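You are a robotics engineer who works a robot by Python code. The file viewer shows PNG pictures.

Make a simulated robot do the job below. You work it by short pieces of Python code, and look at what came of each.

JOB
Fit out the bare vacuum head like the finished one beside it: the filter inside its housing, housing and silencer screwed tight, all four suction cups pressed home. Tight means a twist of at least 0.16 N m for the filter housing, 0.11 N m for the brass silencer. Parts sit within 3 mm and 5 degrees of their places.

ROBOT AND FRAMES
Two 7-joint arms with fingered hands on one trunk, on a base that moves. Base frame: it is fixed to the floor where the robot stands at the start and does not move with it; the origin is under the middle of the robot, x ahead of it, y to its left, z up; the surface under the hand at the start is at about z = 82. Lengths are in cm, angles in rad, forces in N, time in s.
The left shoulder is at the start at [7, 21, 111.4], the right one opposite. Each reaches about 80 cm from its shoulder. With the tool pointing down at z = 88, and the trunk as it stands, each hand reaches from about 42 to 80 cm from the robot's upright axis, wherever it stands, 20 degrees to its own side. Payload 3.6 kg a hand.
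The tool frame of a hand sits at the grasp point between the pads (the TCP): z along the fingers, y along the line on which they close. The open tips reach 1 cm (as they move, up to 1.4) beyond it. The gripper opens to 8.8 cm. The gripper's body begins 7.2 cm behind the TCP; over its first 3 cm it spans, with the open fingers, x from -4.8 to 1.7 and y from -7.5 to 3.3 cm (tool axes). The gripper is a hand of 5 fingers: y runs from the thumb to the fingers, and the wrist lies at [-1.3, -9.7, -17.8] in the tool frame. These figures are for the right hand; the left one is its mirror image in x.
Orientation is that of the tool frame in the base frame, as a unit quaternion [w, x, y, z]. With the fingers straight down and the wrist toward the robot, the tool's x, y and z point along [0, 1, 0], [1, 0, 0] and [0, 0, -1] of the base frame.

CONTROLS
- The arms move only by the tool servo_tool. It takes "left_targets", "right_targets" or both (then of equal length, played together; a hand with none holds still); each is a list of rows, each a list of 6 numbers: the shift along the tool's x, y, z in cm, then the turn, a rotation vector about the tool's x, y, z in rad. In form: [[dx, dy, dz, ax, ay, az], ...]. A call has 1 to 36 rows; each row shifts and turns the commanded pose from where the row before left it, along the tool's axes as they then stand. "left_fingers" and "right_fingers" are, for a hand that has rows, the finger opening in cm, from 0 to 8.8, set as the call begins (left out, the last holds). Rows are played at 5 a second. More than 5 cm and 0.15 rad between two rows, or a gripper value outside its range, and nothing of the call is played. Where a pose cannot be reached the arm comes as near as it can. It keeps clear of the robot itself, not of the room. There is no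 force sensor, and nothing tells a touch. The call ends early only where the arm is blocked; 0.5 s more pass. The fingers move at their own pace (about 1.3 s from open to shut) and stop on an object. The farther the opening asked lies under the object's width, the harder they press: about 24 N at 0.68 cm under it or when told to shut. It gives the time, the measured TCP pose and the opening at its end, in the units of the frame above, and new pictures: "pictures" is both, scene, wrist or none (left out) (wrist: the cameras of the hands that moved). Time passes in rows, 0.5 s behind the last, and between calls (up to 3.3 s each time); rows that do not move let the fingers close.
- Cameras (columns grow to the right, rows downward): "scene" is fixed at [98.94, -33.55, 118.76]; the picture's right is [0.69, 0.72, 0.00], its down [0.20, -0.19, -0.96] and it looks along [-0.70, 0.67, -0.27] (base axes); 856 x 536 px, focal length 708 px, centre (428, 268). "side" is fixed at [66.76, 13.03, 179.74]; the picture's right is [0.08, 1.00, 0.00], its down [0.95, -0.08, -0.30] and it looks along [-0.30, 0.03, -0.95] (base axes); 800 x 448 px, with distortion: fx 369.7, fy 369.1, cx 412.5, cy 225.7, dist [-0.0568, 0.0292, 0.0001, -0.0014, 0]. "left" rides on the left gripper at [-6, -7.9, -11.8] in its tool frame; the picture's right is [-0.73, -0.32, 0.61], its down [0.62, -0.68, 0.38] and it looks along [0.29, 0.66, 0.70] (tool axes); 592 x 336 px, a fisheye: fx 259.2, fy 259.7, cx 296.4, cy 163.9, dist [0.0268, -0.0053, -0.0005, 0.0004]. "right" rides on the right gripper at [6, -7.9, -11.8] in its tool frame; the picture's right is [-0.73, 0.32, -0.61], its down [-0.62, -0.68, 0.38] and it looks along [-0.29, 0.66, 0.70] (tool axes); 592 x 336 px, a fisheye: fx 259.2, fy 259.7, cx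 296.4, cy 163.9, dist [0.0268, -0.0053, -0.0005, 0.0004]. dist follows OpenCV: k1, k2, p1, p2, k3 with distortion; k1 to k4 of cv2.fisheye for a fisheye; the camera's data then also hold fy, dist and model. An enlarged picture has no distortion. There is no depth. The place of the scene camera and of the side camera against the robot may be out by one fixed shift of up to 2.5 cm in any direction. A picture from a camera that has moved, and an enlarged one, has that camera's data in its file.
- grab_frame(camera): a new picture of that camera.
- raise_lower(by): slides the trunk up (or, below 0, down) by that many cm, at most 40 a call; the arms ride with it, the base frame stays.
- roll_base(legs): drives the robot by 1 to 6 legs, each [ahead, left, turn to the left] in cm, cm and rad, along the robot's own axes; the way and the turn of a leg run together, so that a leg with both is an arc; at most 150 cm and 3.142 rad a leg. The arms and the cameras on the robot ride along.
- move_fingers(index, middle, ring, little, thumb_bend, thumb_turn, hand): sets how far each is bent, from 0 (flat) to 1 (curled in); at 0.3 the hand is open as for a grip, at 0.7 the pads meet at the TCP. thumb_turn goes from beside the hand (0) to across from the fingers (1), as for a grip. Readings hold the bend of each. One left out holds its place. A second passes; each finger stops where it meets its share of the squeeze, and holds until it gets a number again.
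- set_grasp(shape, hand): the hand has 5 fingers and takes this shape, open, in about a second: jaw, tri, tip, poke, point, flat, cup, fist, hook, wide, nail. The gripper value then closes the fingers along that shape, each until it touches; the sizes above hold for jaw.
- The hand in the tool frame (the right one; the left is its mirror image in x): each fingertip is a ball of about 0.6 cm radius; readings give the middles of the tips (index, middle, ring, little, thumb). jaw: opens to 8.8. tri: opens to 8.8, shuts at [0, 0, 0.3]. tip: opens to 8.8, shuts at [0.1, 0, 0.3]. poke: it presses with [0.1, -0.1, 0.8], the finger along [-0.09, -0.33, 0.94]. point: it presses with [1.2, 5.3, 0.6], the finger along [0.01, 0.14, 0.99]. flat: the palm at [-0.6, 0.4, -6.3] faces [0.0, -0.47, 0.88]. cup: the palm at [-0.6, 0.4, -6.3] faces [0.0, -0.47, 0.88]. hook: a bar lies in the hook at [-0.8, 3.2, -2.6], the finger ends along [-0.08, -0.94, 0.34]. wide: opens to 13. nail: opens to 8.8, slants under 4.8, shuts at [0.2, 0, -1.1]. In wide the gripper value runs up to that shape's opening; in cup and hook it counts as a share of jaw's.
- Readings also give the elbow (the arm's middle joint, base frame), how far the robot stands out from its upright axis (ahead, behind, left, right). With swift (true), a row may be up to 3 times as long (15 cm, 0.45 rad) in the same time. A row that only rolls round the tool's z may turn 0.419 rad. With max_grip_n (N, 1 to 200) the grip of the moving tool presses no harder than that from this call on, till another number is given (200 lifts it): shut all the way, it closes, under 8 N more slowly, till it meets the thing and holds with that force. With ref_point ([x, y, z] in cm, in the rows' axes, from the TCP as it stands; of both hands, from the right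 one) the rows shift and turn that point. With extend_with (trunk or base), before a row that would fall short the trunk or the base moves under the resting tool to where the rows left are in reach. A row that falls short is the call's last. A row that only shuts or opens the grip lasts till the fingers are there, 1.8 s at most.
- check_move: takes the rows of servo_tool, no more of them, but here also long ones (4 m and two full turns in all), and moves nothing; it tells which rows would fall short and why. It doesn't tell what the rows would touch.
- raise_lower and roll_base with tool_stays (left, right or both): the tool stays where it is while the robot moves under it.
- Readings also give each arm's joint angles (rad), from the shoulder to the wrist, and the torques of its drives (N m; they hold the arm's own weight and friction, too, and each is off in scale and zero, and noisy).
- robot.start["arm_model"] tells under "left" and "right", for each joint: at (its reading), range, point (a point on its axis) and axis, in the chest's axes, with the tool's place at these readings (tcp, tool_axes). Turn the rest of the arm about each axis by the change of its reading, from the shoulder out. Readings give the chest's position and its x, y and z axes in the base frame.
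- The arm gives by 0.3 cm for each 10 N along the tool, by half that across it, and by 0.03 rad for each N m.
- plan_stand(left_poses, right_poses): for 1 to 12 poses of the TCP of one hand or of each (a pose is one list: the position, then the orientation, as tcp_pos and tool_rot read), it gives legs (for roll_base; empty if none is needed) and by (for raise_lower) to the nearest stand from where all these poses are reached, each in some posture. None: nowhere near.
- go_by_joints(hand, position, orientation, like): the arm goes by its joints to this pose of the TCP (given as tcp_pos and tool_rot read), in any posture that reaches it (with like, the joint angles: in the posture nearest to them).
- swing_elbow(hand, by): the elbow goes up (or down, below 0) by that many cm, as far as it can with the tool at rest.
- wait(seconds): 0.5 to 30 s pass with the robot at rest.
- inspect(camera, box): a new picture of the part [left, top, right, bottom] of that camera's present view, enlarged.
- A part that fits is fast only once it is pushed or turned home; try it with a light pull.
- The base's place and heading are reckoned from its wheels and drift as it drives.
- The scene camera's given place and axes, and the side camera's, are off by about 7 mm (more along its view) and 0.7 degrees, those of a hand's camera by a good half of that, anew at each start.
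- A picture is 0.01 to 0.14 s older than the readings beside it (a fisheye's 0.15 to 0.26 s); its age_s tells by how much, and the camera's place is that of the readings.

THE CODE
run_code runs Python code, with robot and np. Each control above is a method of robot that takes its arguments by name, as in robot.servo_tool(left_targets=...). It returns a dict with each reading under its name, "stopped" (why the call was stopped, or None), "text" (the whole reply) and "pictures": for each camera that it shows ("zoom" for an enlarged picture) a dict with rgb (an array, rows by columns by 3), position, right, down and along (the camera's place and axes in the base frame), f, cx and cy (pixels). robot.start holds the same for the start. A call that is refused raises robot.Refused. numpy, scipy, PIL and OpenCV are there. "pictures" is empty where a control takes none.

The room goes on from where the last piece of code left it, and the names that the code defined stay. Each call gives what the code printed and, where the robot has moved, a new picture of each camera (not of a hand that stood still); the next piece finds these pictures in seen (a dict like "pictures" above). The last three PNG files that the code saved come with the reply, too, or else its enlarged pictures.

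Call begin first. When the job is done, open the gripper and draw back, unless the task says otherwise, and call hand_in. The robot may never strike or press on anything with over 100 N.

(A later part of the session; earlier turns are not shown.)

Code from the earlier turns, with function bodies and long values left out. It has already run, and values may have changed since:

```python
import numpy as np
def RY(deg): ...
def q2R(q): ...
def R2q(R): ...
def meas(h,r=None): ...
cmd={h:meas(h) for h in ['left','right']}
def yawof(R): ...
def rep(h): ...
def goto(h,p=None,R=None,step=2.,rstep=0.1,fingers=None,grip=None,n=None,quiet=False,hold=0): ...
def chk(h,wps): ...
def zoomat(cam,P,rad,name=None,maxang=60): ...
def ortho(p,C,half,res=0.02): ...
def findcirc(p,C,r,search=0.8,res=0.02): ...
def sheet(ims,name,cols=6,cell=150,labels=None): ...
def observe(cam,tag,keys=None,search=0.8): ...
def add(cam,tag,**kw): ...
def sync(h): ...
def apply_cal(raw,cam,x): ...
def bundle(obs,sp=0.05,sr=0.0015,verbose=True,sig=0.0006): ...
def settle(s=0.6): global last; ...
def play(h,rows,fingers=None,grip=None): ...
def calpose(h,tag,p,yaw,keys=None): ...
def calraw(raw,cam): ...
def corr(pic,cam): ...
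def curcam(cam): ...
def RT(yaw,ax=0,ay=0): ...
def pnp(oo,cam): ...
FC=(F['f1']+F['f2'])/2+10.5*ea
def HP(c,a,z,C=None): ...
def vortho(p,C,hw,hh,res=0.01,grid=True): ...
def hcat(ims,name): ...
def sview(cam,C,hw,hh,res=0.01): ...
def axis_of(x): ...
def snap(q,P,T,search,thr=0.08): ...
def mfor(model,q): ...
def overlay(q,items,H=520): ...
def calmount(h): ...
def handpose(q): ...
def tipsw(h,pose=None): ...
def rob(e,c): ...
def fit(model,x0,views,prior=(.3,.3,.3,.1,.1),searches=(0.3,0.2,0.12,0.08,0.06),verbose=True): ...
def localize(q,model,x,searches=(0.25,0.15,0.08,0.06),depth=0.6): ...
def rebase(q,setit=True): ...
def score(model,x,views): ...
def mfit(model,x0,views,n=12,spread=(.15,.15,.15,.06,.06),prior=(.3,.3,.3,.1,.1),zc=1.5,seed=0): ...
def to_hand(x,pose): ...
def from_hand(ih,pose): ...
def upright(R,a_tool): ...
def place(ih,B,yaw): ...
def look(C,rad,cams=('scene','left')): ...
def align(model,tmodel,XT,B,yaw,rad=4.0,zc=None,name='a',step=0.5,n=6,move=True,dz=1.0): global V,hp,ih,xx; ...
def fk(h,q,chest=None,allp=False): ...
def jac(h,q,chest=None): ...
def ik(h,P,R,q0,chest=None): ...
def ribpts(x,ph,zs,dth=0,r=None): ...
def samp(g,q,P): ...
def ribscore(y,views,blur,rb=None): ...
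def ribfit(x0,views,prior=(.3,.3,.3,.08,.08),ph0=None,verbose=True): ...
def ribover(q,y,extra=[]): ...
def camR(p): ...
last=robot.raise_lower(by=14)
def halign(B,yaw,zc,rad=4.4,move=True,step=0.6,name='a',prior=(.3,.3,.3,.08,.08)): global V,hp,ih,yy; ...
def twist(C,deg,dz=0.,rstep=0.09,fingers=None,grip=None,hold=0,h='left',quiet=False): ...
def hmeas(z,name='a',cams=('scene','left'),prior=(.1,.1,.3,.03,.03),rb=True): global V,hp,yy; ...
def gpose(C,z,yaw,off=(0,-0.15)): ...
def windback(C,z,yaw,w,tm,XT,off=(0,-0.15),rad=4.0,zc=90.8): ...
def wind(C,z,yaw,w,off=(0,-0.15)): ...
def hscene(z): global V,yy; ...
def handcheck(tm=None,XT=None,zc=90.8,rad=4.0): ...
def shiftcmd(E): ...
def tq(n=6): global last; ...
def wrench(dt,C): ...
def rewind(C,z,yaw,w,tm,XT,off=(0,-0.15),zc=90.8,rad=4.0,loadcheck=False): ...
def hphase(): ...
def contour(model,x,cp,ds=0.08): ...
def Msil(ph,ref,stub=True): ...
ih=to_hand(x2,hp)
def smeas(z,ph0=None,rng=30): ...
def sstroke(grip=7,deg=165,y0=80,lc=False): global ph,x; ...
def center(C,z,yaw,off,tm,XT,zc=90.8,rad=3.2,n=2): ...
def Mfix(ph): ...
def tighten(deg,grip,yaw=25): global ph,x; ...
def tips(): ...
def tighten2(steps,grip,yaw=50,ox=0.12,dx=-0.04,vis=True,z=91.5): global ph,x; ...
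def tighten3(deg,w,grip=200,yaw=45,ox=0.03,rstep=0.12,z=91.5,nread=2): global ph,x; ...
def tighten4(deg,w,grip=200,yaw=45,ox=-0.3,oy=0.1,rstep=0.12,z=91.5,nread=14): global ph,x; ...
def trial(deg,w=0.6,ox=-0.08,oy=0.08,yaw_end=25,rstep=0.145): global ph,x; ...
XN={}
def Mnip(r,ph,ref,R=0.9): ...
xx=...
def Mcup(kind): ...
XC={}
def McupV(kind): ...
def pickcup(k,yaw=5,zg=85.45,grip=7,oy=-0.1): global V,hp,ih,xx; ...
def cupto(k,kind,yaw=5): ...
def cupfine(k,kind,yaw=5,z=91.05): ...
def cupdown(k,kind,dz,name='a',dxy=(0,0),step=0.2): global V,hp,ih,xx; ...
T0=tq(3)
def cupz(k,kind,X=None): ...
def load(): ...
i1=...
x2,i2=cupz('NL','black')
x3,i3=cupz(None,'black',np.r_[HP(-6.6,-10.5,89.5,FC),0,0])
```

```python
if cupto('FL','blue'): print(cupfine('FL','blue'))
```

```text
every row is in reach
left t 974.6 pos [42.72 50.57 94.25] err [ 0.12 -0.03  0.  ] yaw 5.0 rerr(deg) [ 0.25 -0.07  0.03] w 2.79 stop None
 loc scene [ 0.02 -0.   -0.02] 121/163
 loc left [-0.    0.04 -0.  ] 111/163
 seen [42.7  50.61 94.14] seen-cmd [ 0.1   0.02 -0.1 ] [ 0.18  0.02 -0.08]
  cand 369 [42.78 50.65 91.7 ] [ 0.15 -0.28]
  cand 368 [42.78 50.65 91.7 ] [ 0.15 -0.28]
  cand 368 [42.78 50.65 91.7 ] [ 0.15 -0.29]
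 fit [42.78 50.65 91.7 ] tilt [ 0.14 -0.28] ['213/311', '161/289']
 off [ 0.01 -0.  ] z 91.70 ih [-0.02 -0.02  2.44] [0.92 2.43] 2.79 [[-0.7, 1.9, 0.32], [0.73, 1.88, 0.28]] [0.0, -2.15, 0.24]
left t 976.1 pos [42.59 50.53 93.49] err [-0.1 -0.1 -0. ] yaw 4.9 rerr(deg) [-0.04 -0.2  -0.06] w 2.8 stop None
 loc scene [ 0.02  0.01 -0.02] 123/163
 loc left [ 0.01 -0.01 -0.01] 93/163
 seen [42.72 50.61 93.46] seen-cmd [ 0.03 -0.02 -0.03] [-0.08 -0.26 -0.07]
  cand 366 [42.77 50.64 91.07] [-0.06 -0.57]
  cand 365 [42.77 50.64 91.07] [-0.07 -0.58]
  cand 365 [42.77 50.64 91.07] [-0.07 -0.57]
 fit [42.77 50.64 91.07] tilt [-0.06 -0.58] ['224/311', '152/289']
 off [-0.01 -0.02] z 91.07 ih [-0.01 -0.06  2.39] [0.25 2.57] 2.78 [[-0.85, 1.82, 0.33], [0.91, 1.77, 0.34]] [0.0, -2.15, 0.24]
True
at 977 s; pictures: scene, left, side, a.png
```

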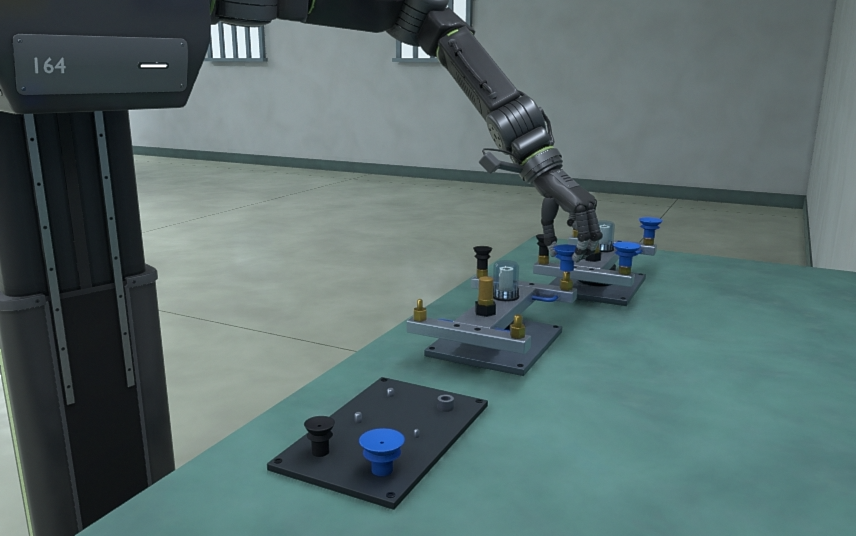

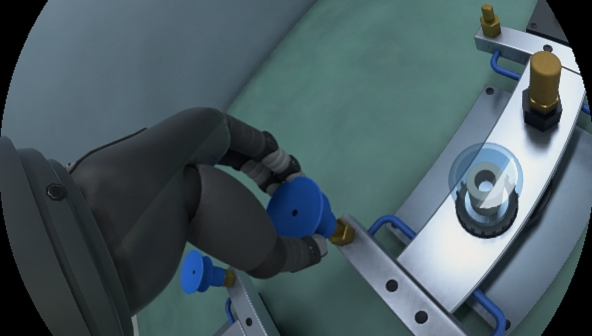

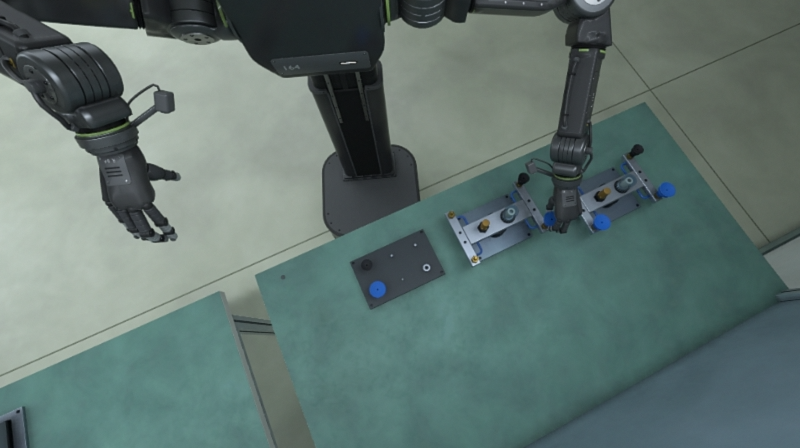

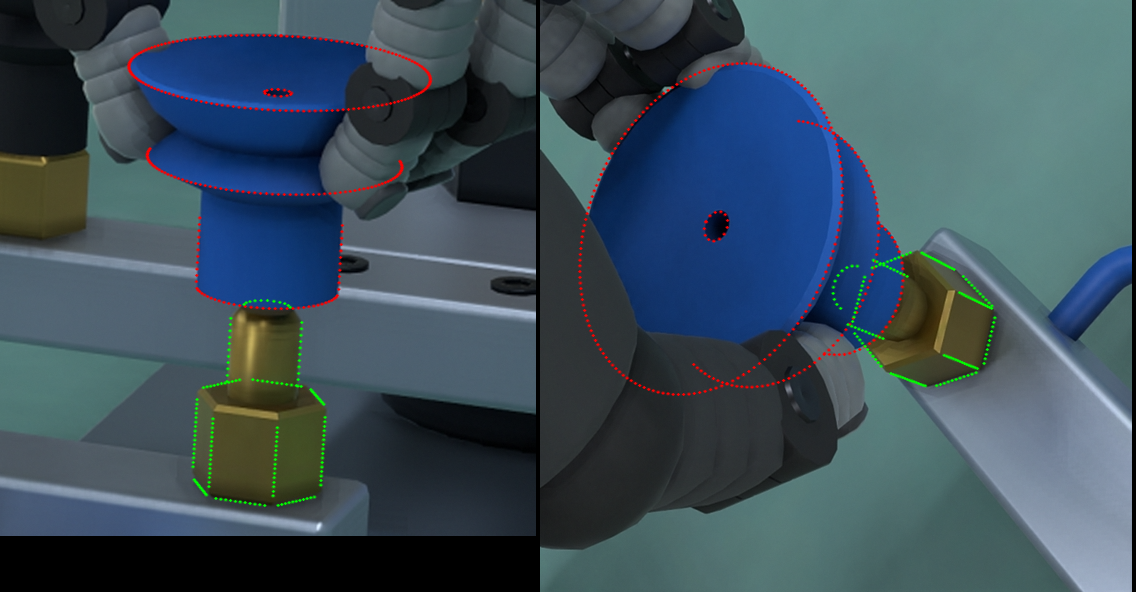

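```python
def cuppush(k,kind):
    global T0
    T0=tq(3); X=XN[k]
    cupdown(k,kind,0.75,'a',dxy=X[:2]-xx[:2])
    if np.linalg.norm(xx[3:])>0.08 or xx[2]>90.6 or np.linalg.norm(xx[:2]-X[:2])>0.12: return False
    for i in range(4):
        dz=min(0.7,xx[2]-89.48+0.25); z0=xx[2]
        cupdown(k,kind,dz,'b',dxy=-xx[3:]*2.2)
        if xx[2]<89.53: return True
        if np.linalg.norm(xx[3:])>0.09 or z0-xx[2]<0.05: return False
    return False
print(cuppush('FL','blue'))
```

```text
loc scene [ 0.01  0.   -0.02] 96/130
 loc left [-0.03  0.05 -0.07] 96/130
 seen [42.75 50.51 92.77] seen-cmd [ 0.02 -0.11  0.06] [ 0.05  0.08 -0.07]
  cand 355 [42.76 50.66 90.39] [ 0.11 -2.54]
  cand 355 [42.76 50.66 90.39] [ 0.12 -2.53]
  cand 355 [42.76 50.66 90.39] [ 0.1  -2.54]
 fit [42.76 50.66 90.39] tilt [ 0.12 -2.53] ['204/311', '149/289']
 off [-0.01 -0.  ] z 90.39 ih [ 0.11 -0.08  2.38] 2.79 [[-0.85, 1.82, 0.33], [0.91, 1.77, 0.34], [0.0, -2.15, 0.24]]
 hand exerts F [ 0.81 -0.43 -1.85] M [0.032, 0.065, 0.011] sdMz 0.080
 loc scene [ 0.01  0.   -0.02] 93/130
 loc left [ 0.07 -0.01  0.01] 96/130
 seen [42.71 50.57 92.4 ] seen-cmd [-0.02 -0.15  0.39] [ 0.04 -0.11  0.  ]
  cand 341 [42.78 50.68 89.98] [-0.41 -1.41]
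  cand 341 [42.78 50.68 89.98] [-0.41 -1.41]
  cand 340 [42.78 50.68 89.98] [-0.41 -1.4 ]
 fit [42.78 50.68 89.98] tilt [-0.43 -1.44] ['217/311', '114/289']
 off [0.01 0.03] z 89.98 ih [ 0.07 -0.03  2.43] 2.77 [[-0.85, 1.82, 0.33], [0.75, 1.79, 0.25], [0.0, -2.15, 0.24]]
 hand exerts F [ 0.12  0.73 -7.42] M [-0.062, 0.091, -0.058] sdMz 0.082
 loc scene [ 0.01  0.   -0.03] 76/130
 loc left [0.05 0.07 0.01] 69/130
 seen [42.7  50.55 91.76] seen-cmd [-0.04 -0.22  0.44] [-0.01 -0.2   0.01]
  cand 367 [42.77 50.66 89.48] [-0.29 -1.27]
  cand 367 [42.77 50.66 89.48] [-0.29 -1.27]
  cand 367 [42.77 50.66 89.48] [-0.3  -1.27]
 fit [42.77 50.66 89.48] tilt [-0.28 -1.27] ['215/311', '166/289']
 off [-0.01  0.01] z 89.48 ih [ 0.07 -0.04  2.28] 2.96 [[-0.66, 1.81, 0.3], [0.61, 1.93, 0.23], [0.0, -2.04, 0.28]]
 hand exerts F [  0.86  -0.92 -12.41] M [0.02, -0.06, 0.046] sdMz 0.083
True
at 988 s; pictures: scene, left, side, a.png, b.png
```

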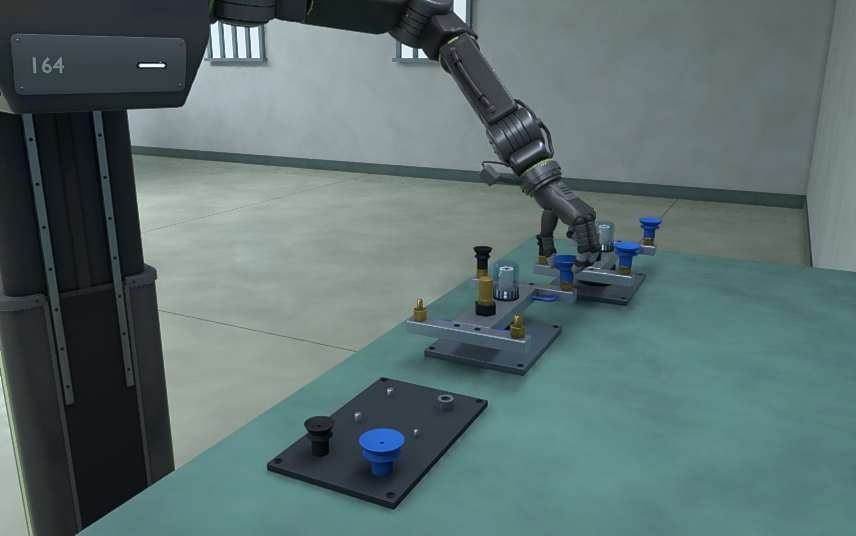

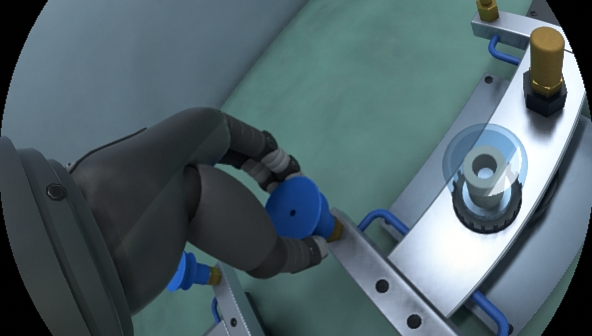

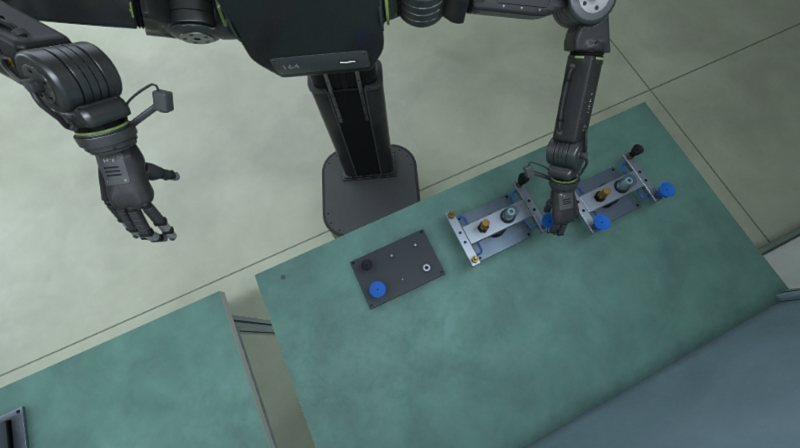

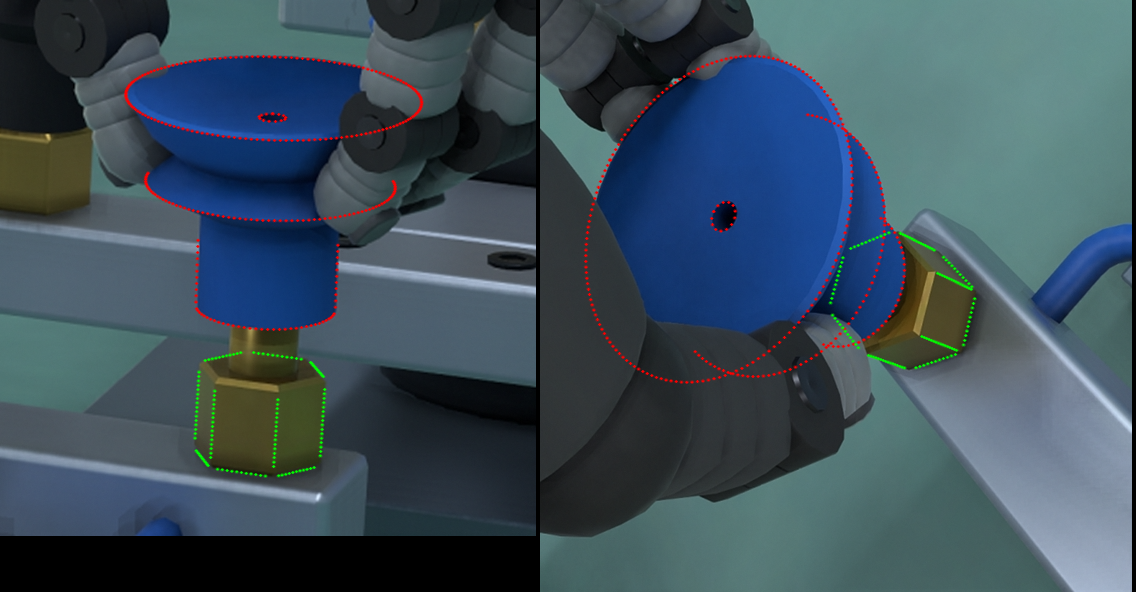

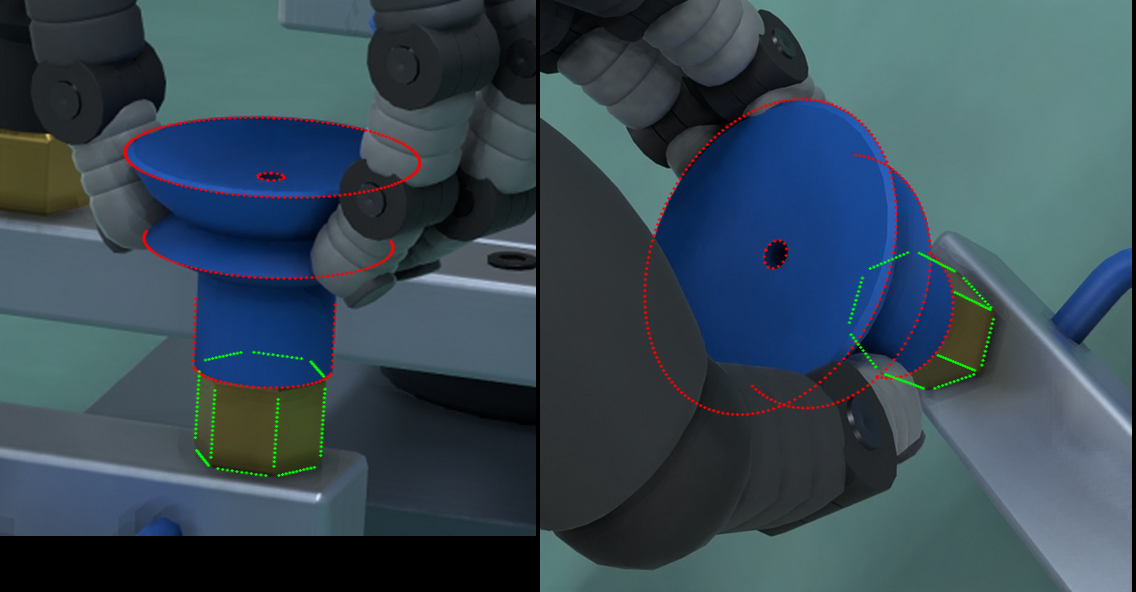

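```python
def cupfinish(k,kind):
    goto('left',cmd['left'][0]+np.r_[-xx[3:]*2.2,-0.2],step=0.1,quiet=True); settle(); load(); cupz(k,kind); up=0
    for dz in (0.6,0.2,0.15,0.12,0.12):
        goto('left',cmd['left'][0]+[0,0,dz],step=0.15,quiet=True); settle(); up+=dz; w=load(); x1,i1=cupz(k,kind)
        if w[2]>2.0 or x1[2]>89.55: break
    goto('left',cmd['left'][0]+[0,0,-up+0.1],step=0.15,quiet=True); settle(); load()
    goto('left',cmd['left'][0]+[0,0,0.45],step=0.15,quiet=True)
    goto('left',fingers={'black':4.6,'blue':5.8}[kind],hold=4,quiet=True); settle(); load()
    goto('left',cmd['left'][0]+[0,0,8],RY(5),step=1.2); settle()
    x2,i2=cupz(k,kind); hcat([i1,i2],'a')
cupfinish('FL','blue')
```

```text
hand exerts F [ -0.     0.94 -11.64] M [0.111, 0.082, 0.106] sdMz 0.085
 fit [42.76 50.65 89.49] tilt [ 1.18 -0.28] ['230/311']
 hand exerts F [-1.62  1.84 -2.48] M [0.012, -0.009, 0.012] sdMz 0.084
 fit [42.76 50.65 89.49] tilt [0.84 0.02] ['235/311']
 hand exerts F [-0.33  2.86  0.53] M [-0.01, 0.058, -0.013] sdMz 0.083
 fit [42.76 50.65 89.49] tilt [0.58 0.46] ['238/311']
 hand exerts F [-0.63  3.08  2.95] M [0.077, -0.054, 0.06] sdMz 0.084
 fit [42.76 50.65 89.5 ] tilt [0.25 0.91] ['219/311']
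 hand exerts F [ -0.27   0.44 -11.13] M [-0.102, 0.067, -0.082] sdMz 0.083
 hand exerts F [-1.19  0.21  1.46] M [-0.057, 0.081, -0.033] sdMz 0.083
left t 1009.9 pos [42.64 50.76 99.83] err [-0.11 -0.07  0.17] yaw 5.1 rerr(deg) [ 0.01 -0.16  0.11] w 6.03 stop None
 fit [42.76 50.65 89.49] tilt [ 0.69 -0.05] ['307/311']
at 1010 s; pictures: scene, left, side, a.png
```

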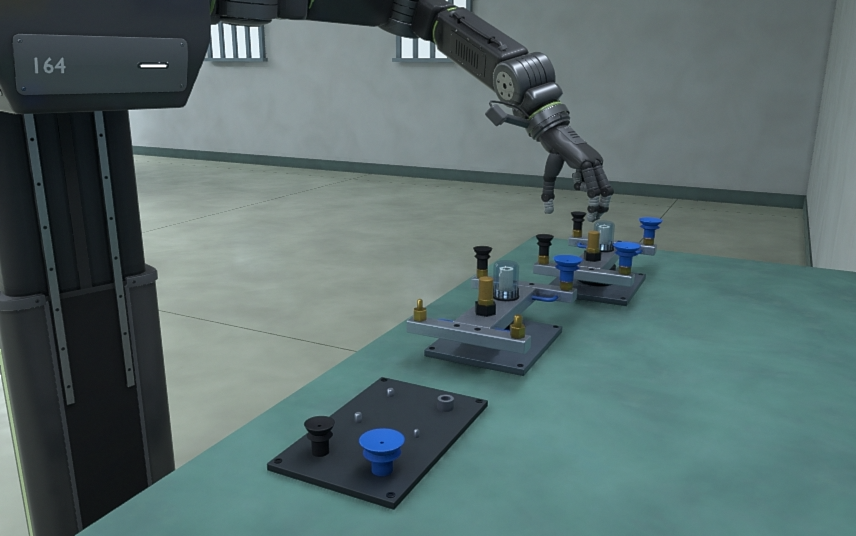

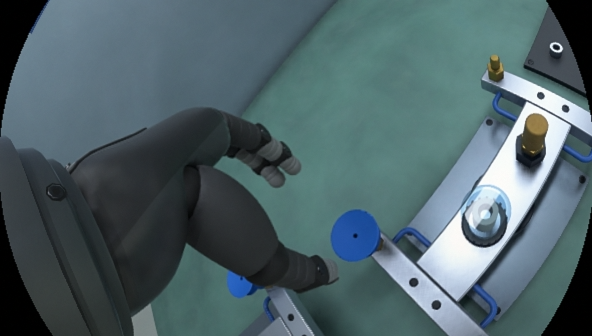

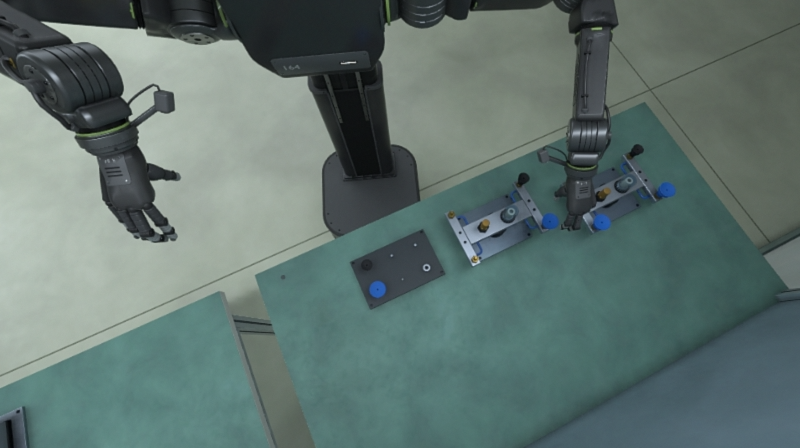

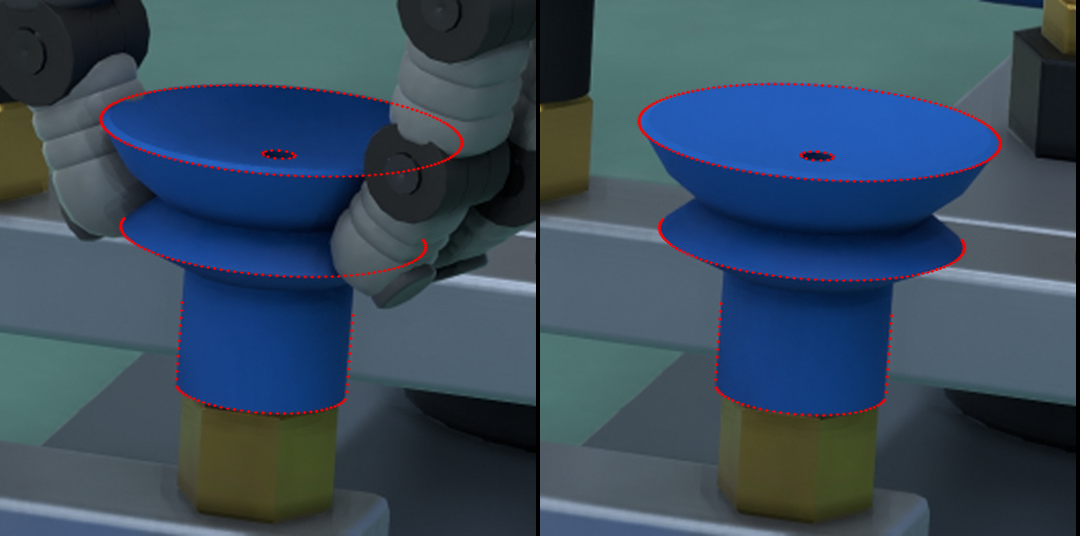

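```python
goto('left',[48,24,100],RY(5),step=2,quiet=True)
t=chk('left',[gpose(XC['blackA'],96,0),gpose(XC['blackA'],85.4,0)])['text'].split('\n')[0]; print(t)
if 'every row' in t: pickcup('blackA',yaw=0)
```

```text
every row is in reach
 loc left [-0.01 -0.04  0.08] 188/215
 seen [48.08  3.22 88.52] seen-cmd [-0.18  0.03  0.02] [ 0.08 -0.    0.11]
 shift [-0.18  0.03  0.02] [ 0.08 -0.    0.11]
 loc left [0.02 0.03 0.05] 180/215
 seen [48.27  3.15 85.52] seen-cmd [ 0.01 -0.03  0.07] [ 0.06 -0.05  0.09]
 shift [ 0.01 -0.03  0.07] [ 0.06 -0.05  0.09]
closed 1.57 [[-0.77, 1.17, 0.29], [0.87, 1.31, 0.29], [-0.01, -1.73, 0.17]]
 fit [48.19  3.23 82.97] tilt [ 1.18 -0.38] ['110/237', '113/215']
lifted 1.61 [[-0.76, 1.19, 0.43], [0.87, 1.31, 0.29], [-0.01, -1.73, 0.17]]
 seen [48.4   3.15 89.39] seen-cmd [ 0.13  0.   -0.13] [ 0.01  0.02 -0.11]
  cand 207 [48.23  3.36 86.97] [ 2.38 -1.1 ]
  cand 206 [48.23  3.36 86.97] [ 2.39 -1.09]
  cand 206 [48.23  3.36 86.97] [ 2.32 -1.1 ]
 fit [48.23  3.36 86.97] tilt [ 2.4  -1.14] ['164/237', '46/215']
(array([ 0.21, -0.17,  2.42]), array([-0.02,  0.04, -1.  ]))
at 1029 s; pictures: scene, left, side, a.png, b.png
```

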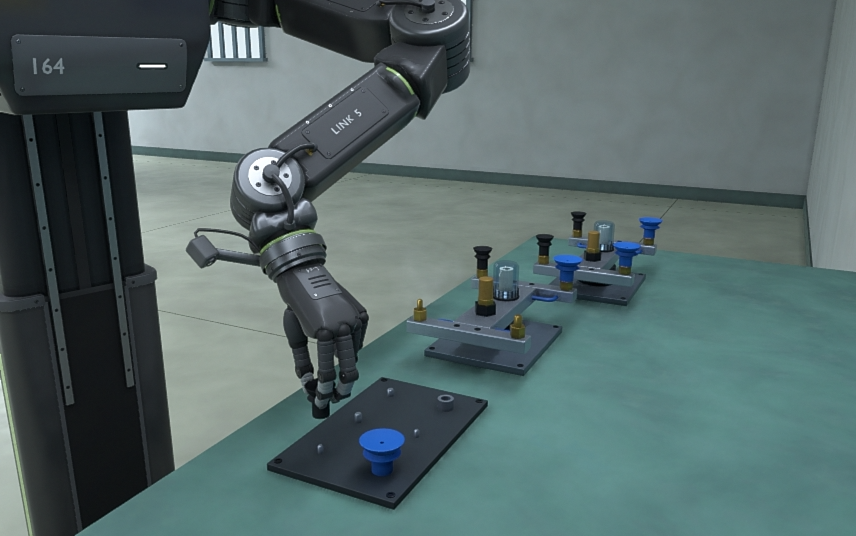

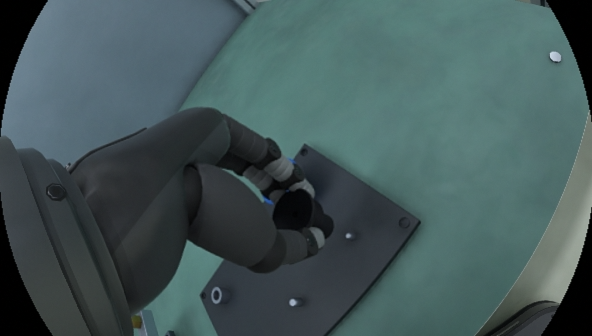

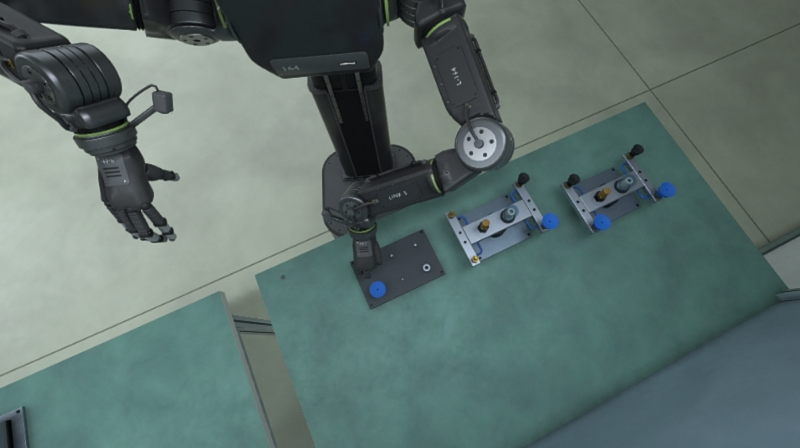

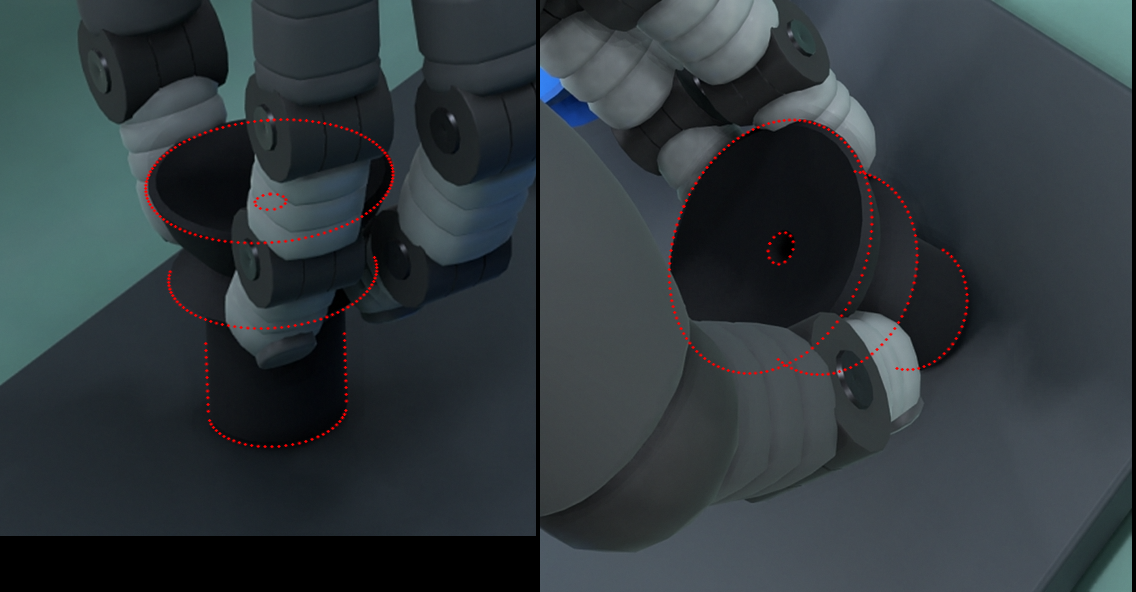

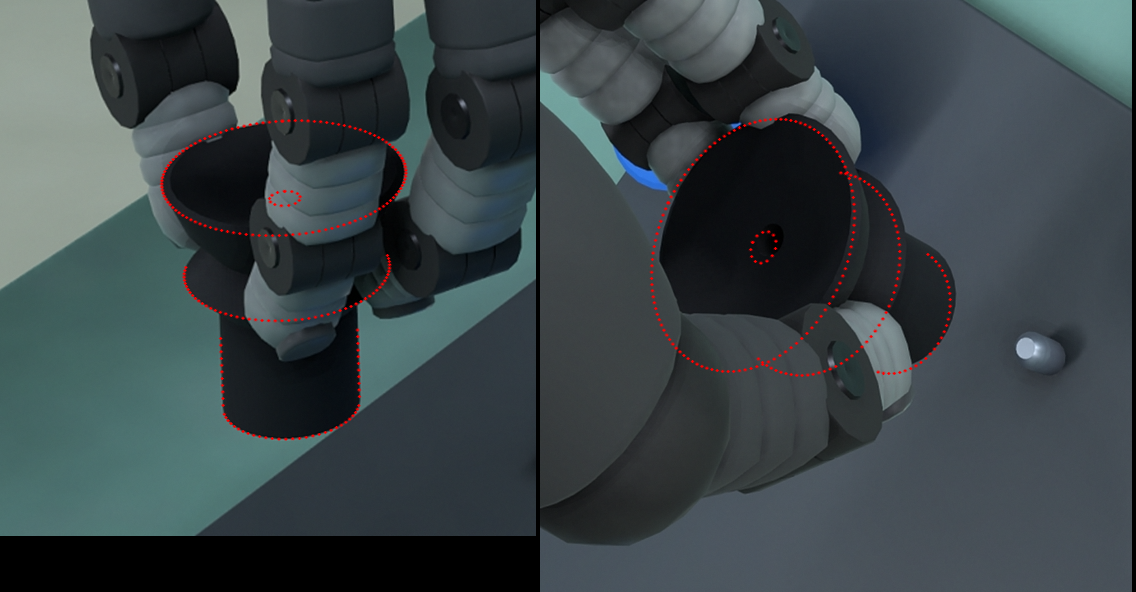

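```python
if cupto('NR','black'): print(cupfine('NR','black'))
```

```text
every row is in reach
left t 1037.6 pos [37.67 26.33 94.17] err [0.09 0.07 0.04] yaw 4.7 rerr(deg) [-0.01  0.03 -0.3 ] w 1.5 stop None
 loc scene [-0.   -0.02 -0.01] 131/160
 loc left [ 0.07 -0.05 -0.08] 99/160
 seen [37.67 26.28 94.06] seen-cmd [ 0.09  0.02 -0.08] [-0.04  0.02 -0.32]
  cand 251 [37.65 26.38 91.52] [0.34 0.45]
  cand 251 [37.65 26.38 91.53] [0.28 0.5 ]
  cand 250 [37.65 26.38 91.53] [0.36 0.47]
 fit [37.64 26.38 91.52] tilt [0.42 0.45] ['153/237', '117/215']
 off [ 0.15 -0.04] z 91.52 ih [ 0.15 -0.12  2.53] [-0.68  2.86] 1.5 [[-0.67, 1.13, 0.39], [0.87, 1.31, 0.29]] [0.0, -1.54, 0.18]
left t 1039.0 pos [37.42 26.42 93.57] err [-0.09  0.12 -0.01] yaw 5.2 rerr(deg) [-0.02  0.05  0.19] w 1.5 stop None
 loc scene [-0.   -0.02 -0.02] 128/160
 loc left [-0.05  0.01 -0.04] 100/160
 seen [37.5  26.37 93.53] seen-cmd [-0.01  0.07 -0.05] [-0.16  0.06  0.15]
  cand 265 [37.43 26.45 91.08] [0.07 0.13]
  cand 262 [37.43 26.45 91.08] [0.04 0.11]
  cand 262 [37.43 26.45 91.08] [0.02 0.1 ]
 fit [37.43 26.45 91.08] tilt [0.21 0.17] ['161/237', '111/215']
 off [-0.07  0.03] z 91.08 ih [ 0.12 -0.18  2.44] [-0.69  3.01] 1.5 [[-0.67, 1.13, 0.39], [0.87, 1.31, 0.29]] [0.0, -1.54, 0.18]
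left t 1040.0 pos [37.47 26.38 93.52] err [-0.09  0.05  0.02] yaw 5.2 rerr(deg) [-0.1   0.12  0.19] w 1.5 stop None
 loc scene [-0.   -0.02 -0.02] 124/160
 loc left [ 0.01  0.03 -0.07] 105/160
 seen [37.47 26.26 93.53] seen-cmd [-0.09 -0.07  0.04] [-0.02  0.19  0.14]
  cand 278 [37.47 26.38 91.02] [-0.09  0.11]
  cand 278 [37.47 26.38 91.02] [-0.1   0.12]
  cand 277 [37.47 26.38 91.02] [-0.09  0.1 ]
 fit [37.47 26.38 91.02] tilt [-0.03  0.12] ['163/237', '124/215']
 off [-0.03 -0.04] z 91.02 ih [ 0.15 -0.12  2.51] [-0.57  2.8 ] 1.5 [[-0.67, 1.13, 0.39], [0.87, 1.31, 0.29]] [0.0, -1.54, 0.18]
True
at 1041 s; pictures: scene, left, side, a.png
```

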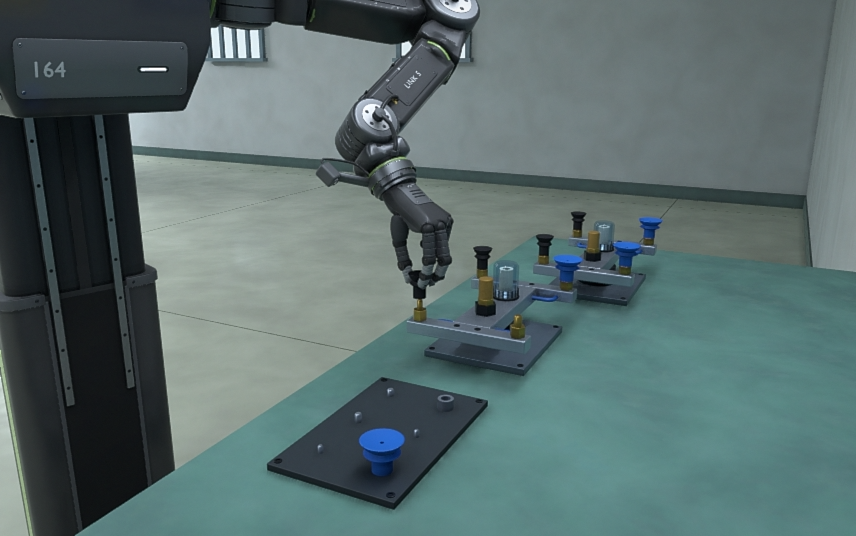

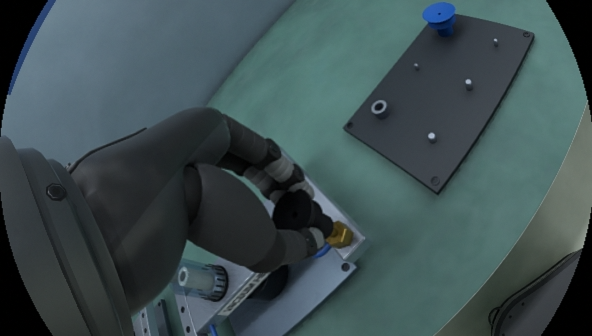

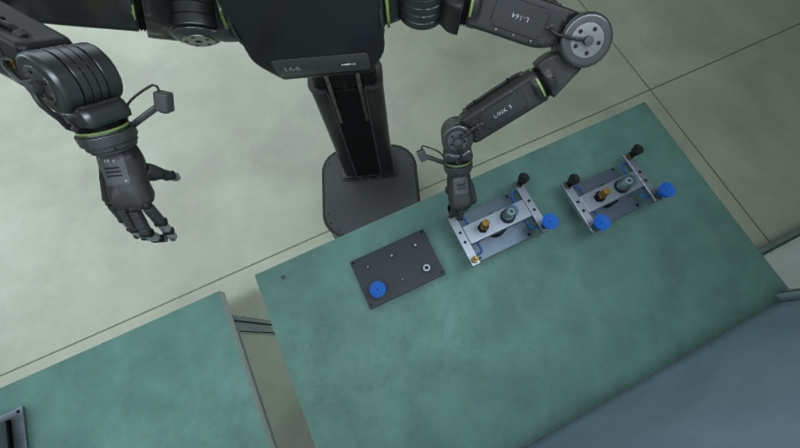

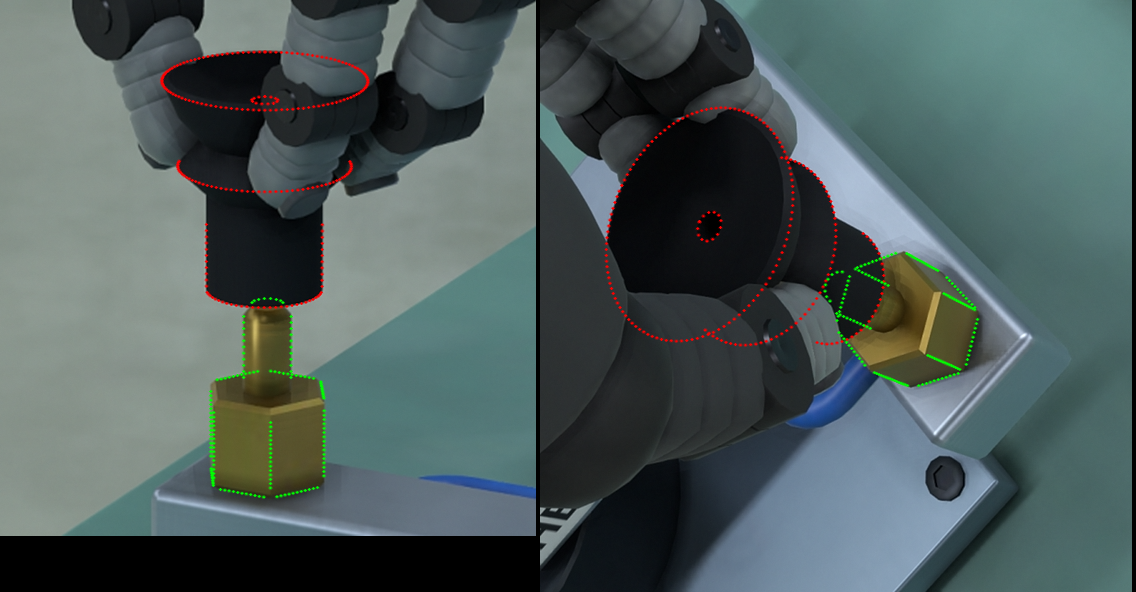

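```python
ok=cuppush('NR','black'); print(ok)
if ok: cupfinish('NR','black')
```

```text
loc scene [-0.   -0.02 -0.02] 105/130
 loc left [-0.02  0.09 -0.02] 103/130
 seen [37.55 26.33 92.8 ] seen-cmd [0.05 0.04 0.02] [-0.06 -0.06  0.07]
  cand 245 [37.48 26.42 90.4 ] [-0.11  0.46]
  cand 244 [37.48 26.42 90.4 ] [-0.26  0.42]
  cand 244 [37.48 26.42 90.4 ] [-0.26  0.43]
 fit [37.48 26.42 90.4 ] tilt [-0.25  0.4 ] ['149/237', '102/215']
 off [-0.02  0.  ] z 90.40 ih [ 0.12 -0.18  2.39] 1.59 [[-0.71, 1.12, 0.32], [0.87, 1.31, 0.29], [-0.02, -1.74, 0.19]]
 hand exerts F [-0.04  0.46 -1.67] M [-0.028, 0.079, -0.013] sdMz 0.085
 loc scene [-0.   -0.02 -0.02] 106/130
 loc left [-0.04  0.05 -0.  ] 34/130
 seen [37.57 26.14 92.36] seen-cmd [ 0.05 -0.14  0.28] [-0.02 -0.26 -0.15]
  cand 194 [37.57 26.32 89.99] [-0.17 -0.66]
  cand 193 [37.58 26.33 89.99] [-0.53 -0.81]
  cand 193 [37.57 26.32 89.99] [-0.19 -0.67]
 fit [37.58 26.33 90.  ] tilt [-0.34 -0.77] ['149/237', '38/215']
 off [ 0.08 -0.09] z 90.00 ih [ 0.21 -0.1   2.36] 1.63 [[-0.71, 1.12, 0.32], [0.88, 1.22, 0.28], [-0.02, -1.74, 0.19]]
 hand exerts F [-4.07  4.92 -3.94] M [-0.772, -0.134, -0.46] sdMz 0.078
 loc scene [-0.   -0.02 -0.02] 87/130
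 loc left [ 0.13 -0.01 -0.01] 91/130
 seen [37.53 26.26 91.78] seen-cmd [ 0.   -0.05  0.4 ] [ 0.07 -0.35 -0.22]
  cand 240 [37.49 26.43 89.47] [-0.72 -0.9 ]
  cand 240 [37.49 26.43 89.47] [-0.66 -0.88]
  cand 240 [37.49 26.43 89.47] [-0.66 -0.89]
 fit [37.49 26.43 89.47] tilt [-0.78 -0.91] ['142/237', '106/215']
 off [-0.01  0.01] z 89.47 ih [ 0.2  -0.15  2.3 ] 1.65 [[-0.71, 1.12, 0.32], [0.88, 1.22, 0.28], [0.0, -1.67, 0.25]]
 hand exerts F [-2.99  4.17 -7.01] M [-0.645, -0.119, -0.395] sdMz 0.077
True
 hand exerts F [ -2.16   2.9  -12.89] M [-0.691, -0.173, -0.442] sdMz 0.076
 fit [37.5  26.43 89.47] tilt [ 0.05 -0.93] ['163/237']
 hand exerts F [-1.51  6.35  1.28] M [-0.761, -0.072, -0.472] sdMz 0.077
 fit [37.5  26.42 89.47] tilt [0.34 0.13] ['150/237']
 hand exerts F [-1.76  6.95  3.84] M [-0.767, -0.094, -0.486] sdMz 0.076
 fit [37.5  26.42 89.47] tilt [0.16 0.37] ['148/237']
 hand exerts F [ -1.28   4.35 -10.15] M [-0.726, -0.248, -0.483] sdMz 0.076
 hand exerts F [-2.57  4.81  3.14] M [-0.819, -0.102, -0.506] sdMz 0.076
left t 1071.3 pos [37.46 26.36 99.74] err [-0.1   0.01  0.01] yaw 5.1 rerr(deg) [-0.32 -0.18  0.11] w 4.58 stop None
 fit [37.5  26.43 89.47] tilt [ 0.03 -0.1 ] ['231/237']
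at 1072 s; pictures: scene, left, side, b.png, a.png
```

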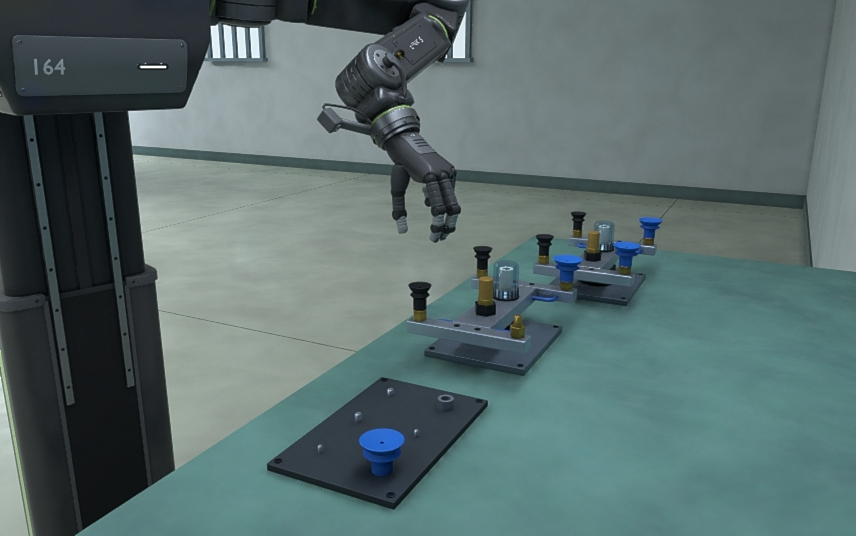

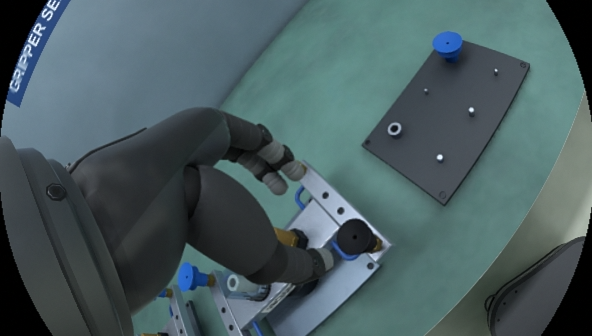

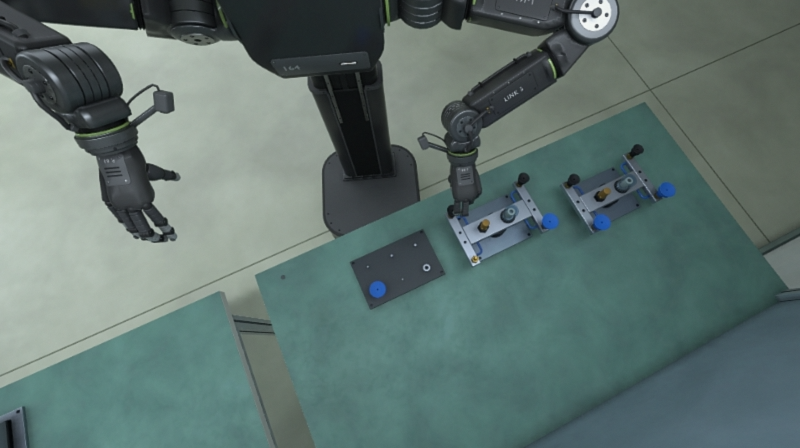

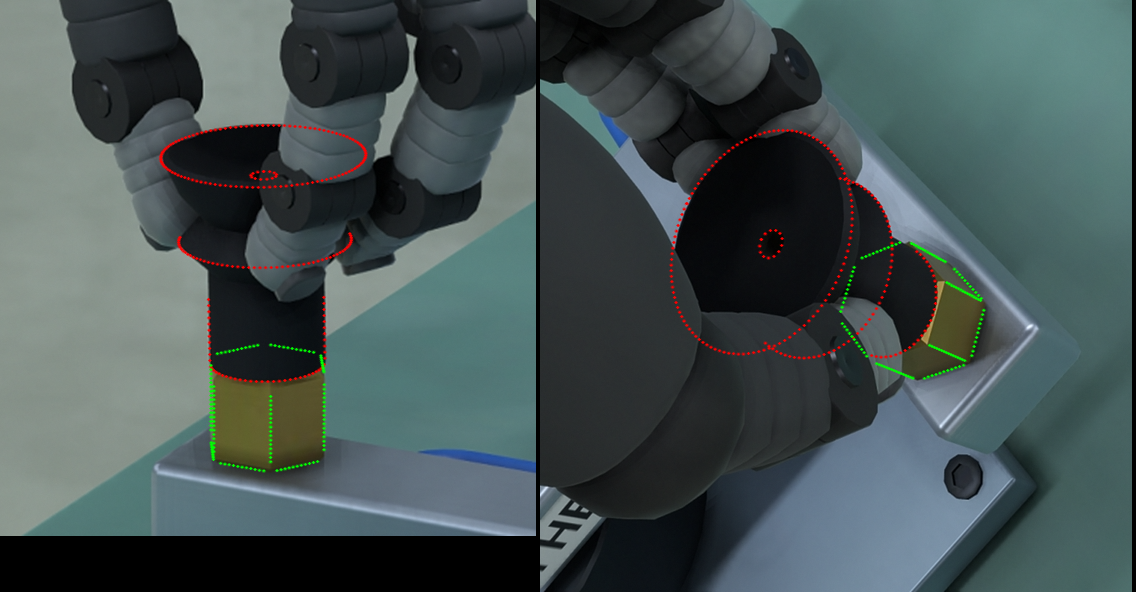

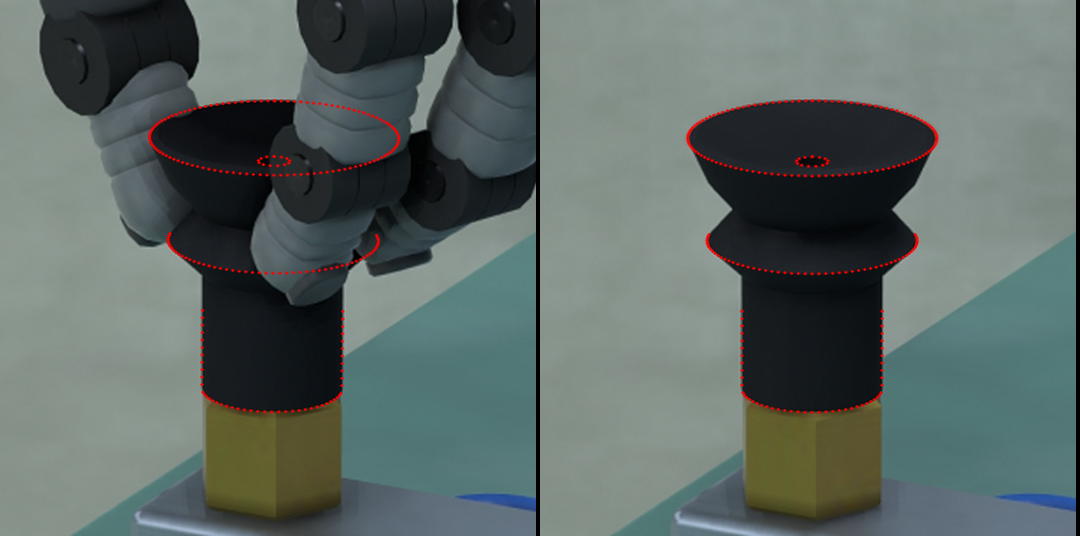

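```python
t=chk('left',[gpose(XC['blueB'],96,0),gpose(XC['blueB'],85.4,0)])['text'].split('\n')[0]; print(t)
if 'every row' in t:
    goto('left',[46,16,100],RY(0),step=2,quiet=True)
    pickcup('blueB',yaw=0,zg=85.5)
    if abs(ih[0][2]-2.5)<0.4 and last['left_width']>2.2 and cupto('FR','blue'): print(cupfine('FR','blue'))
```

```text
every row is in reach
 loc left [0.01 0.06 0.01] 234/289
 seen [54.72  5.51 88.74] seen-cmd [-0.11 -0.05  0.24] [-0.14 -0.29  0.04]
 shift [-0.11 -0.05  0.24] [-0.14 -0.29  0.04]
 loc left [ 0.01 -0.04  0.11] 221/289
 seen [54.89  5.66 85.51] seen-cmd [0.07 0.1  0.01] [0.25 0.09 0.02]
 shift [0.07 0.1  0.01] [0.25 0.09 0.02]
 loc left [-0.05  0.06  0.  ] 220/289
 seen [54.78  5.5  85.45] seen-cmd [-0.04 -0.05 -0.05] [-0.05 -0.16 -0.08]
 shift [-0.04 -0.05 -0.05] [-0.05 -0.16 -0.08]
closed 2.77 [[-0.7, 1.89, 0.33], [0.7, 1.81, 0.32], [0.05, -2.25, 0.28]]
 fit [54.84  5.46 83.01] tilt [2.12 0.75] ['223/311', '176/289']
lifted 2.79 [[-0.7, 1.89, 0.33], [0.7, 1.81, 0.32], [0.05, -2.25, 0.28]]
 seen [54.78  5.61 89.49] seen-cmd [-0.04  0.05 -0.01] [-0.13 -0.17  0.02]
  cand 367 [54.79  5.53 86.97] [1.71 0.54]
  cand 366 [54.79  5.53 86.97] [1.75 0.54]
  cand 366 [54.79  5.53 86.97] [1.74 0.55]
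 fit [54.79  5.53 86.97] tilt [1.76 0.55] ['232/311', '154/289']
(array([-0.07,  0.  ,  2.52]), array([ 0.01,  0.03, -1.  ]))
every row is in reach
left t 1097.3 pos [49.87 30.79 94.19] err [ 0.05 -0.16 -0.03] yaw 5.0 rerr(deg) [-0.02  0.13  0.03] w 2.89 stop None
 loc scene [ 0.02 -0.01 -0.03] 126/163
 loc left [-0.06 -0.   -0.01] 107/163
 seen [49.96 30.86 94.12] seen-cmd [ 0.14 -0.09 -0.1 ] [-0.13  0.19  0.  ]
  cand 375 [50.02 30.85 91.7 ] [0.71 0.22]
  cand 374 [50.02 30.85 91.7 ] [0.71 0.22]
  cand 373 [50.02 30.85 91.7 ] [0.72 0.22]
 fit [50.02 30.85 91.7 ] tilt [0.72 0.22] ['218/311', '169/289']
 off [ 0.11 -0.05] z 91.70 ih [-0.03 -0.02  2.42] [0.47 2.47] 2.81 [[-0.88, 1.86, 0.35], [0.77, 1.76, 0.32]] [0.11, -2.12, 0.21]
left t 1099.1 pos [49.77 30.92 93.53] err [-0.05  0.01  0.07] yaw 5.1 rerr(deg) [ 0.08 -0.14  0.11] w 2.81 stop None
 loc scene [ 0.01 -0.   -0.03] 117/163
 loc left [-0.04  0.01 -0.05] 98/163
 seen [49.85 30.89 93.54] seen-cmd [ 0.02 -0.02  0.07] [ 0.23 -0.15  0.04]
  cand 369 [49.95 30.86 91.12] [-0.06 -0.07]
  cand 369 [49.95 30.86 91.12] [-0.06 -0.07]
  cand 368 [49.95 30.86 91.12] [-0.05 -0.06]
 fit [49.95 30.86 91.12] tilt [-0.05 -0.07] ['209/311', '163/289']
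 off [ 0.03 -0.05] z 91.12 ih [-0.07 -0.01  2.41] [0.62 2.58] 2.81 [[-0.88, 1.86, 0.35], [0.77, 1.76, 0.32]] [0.11, -2.12, 0.21]
True
at 1100 s; pictures: scene, left, side, b.png, a.png
```

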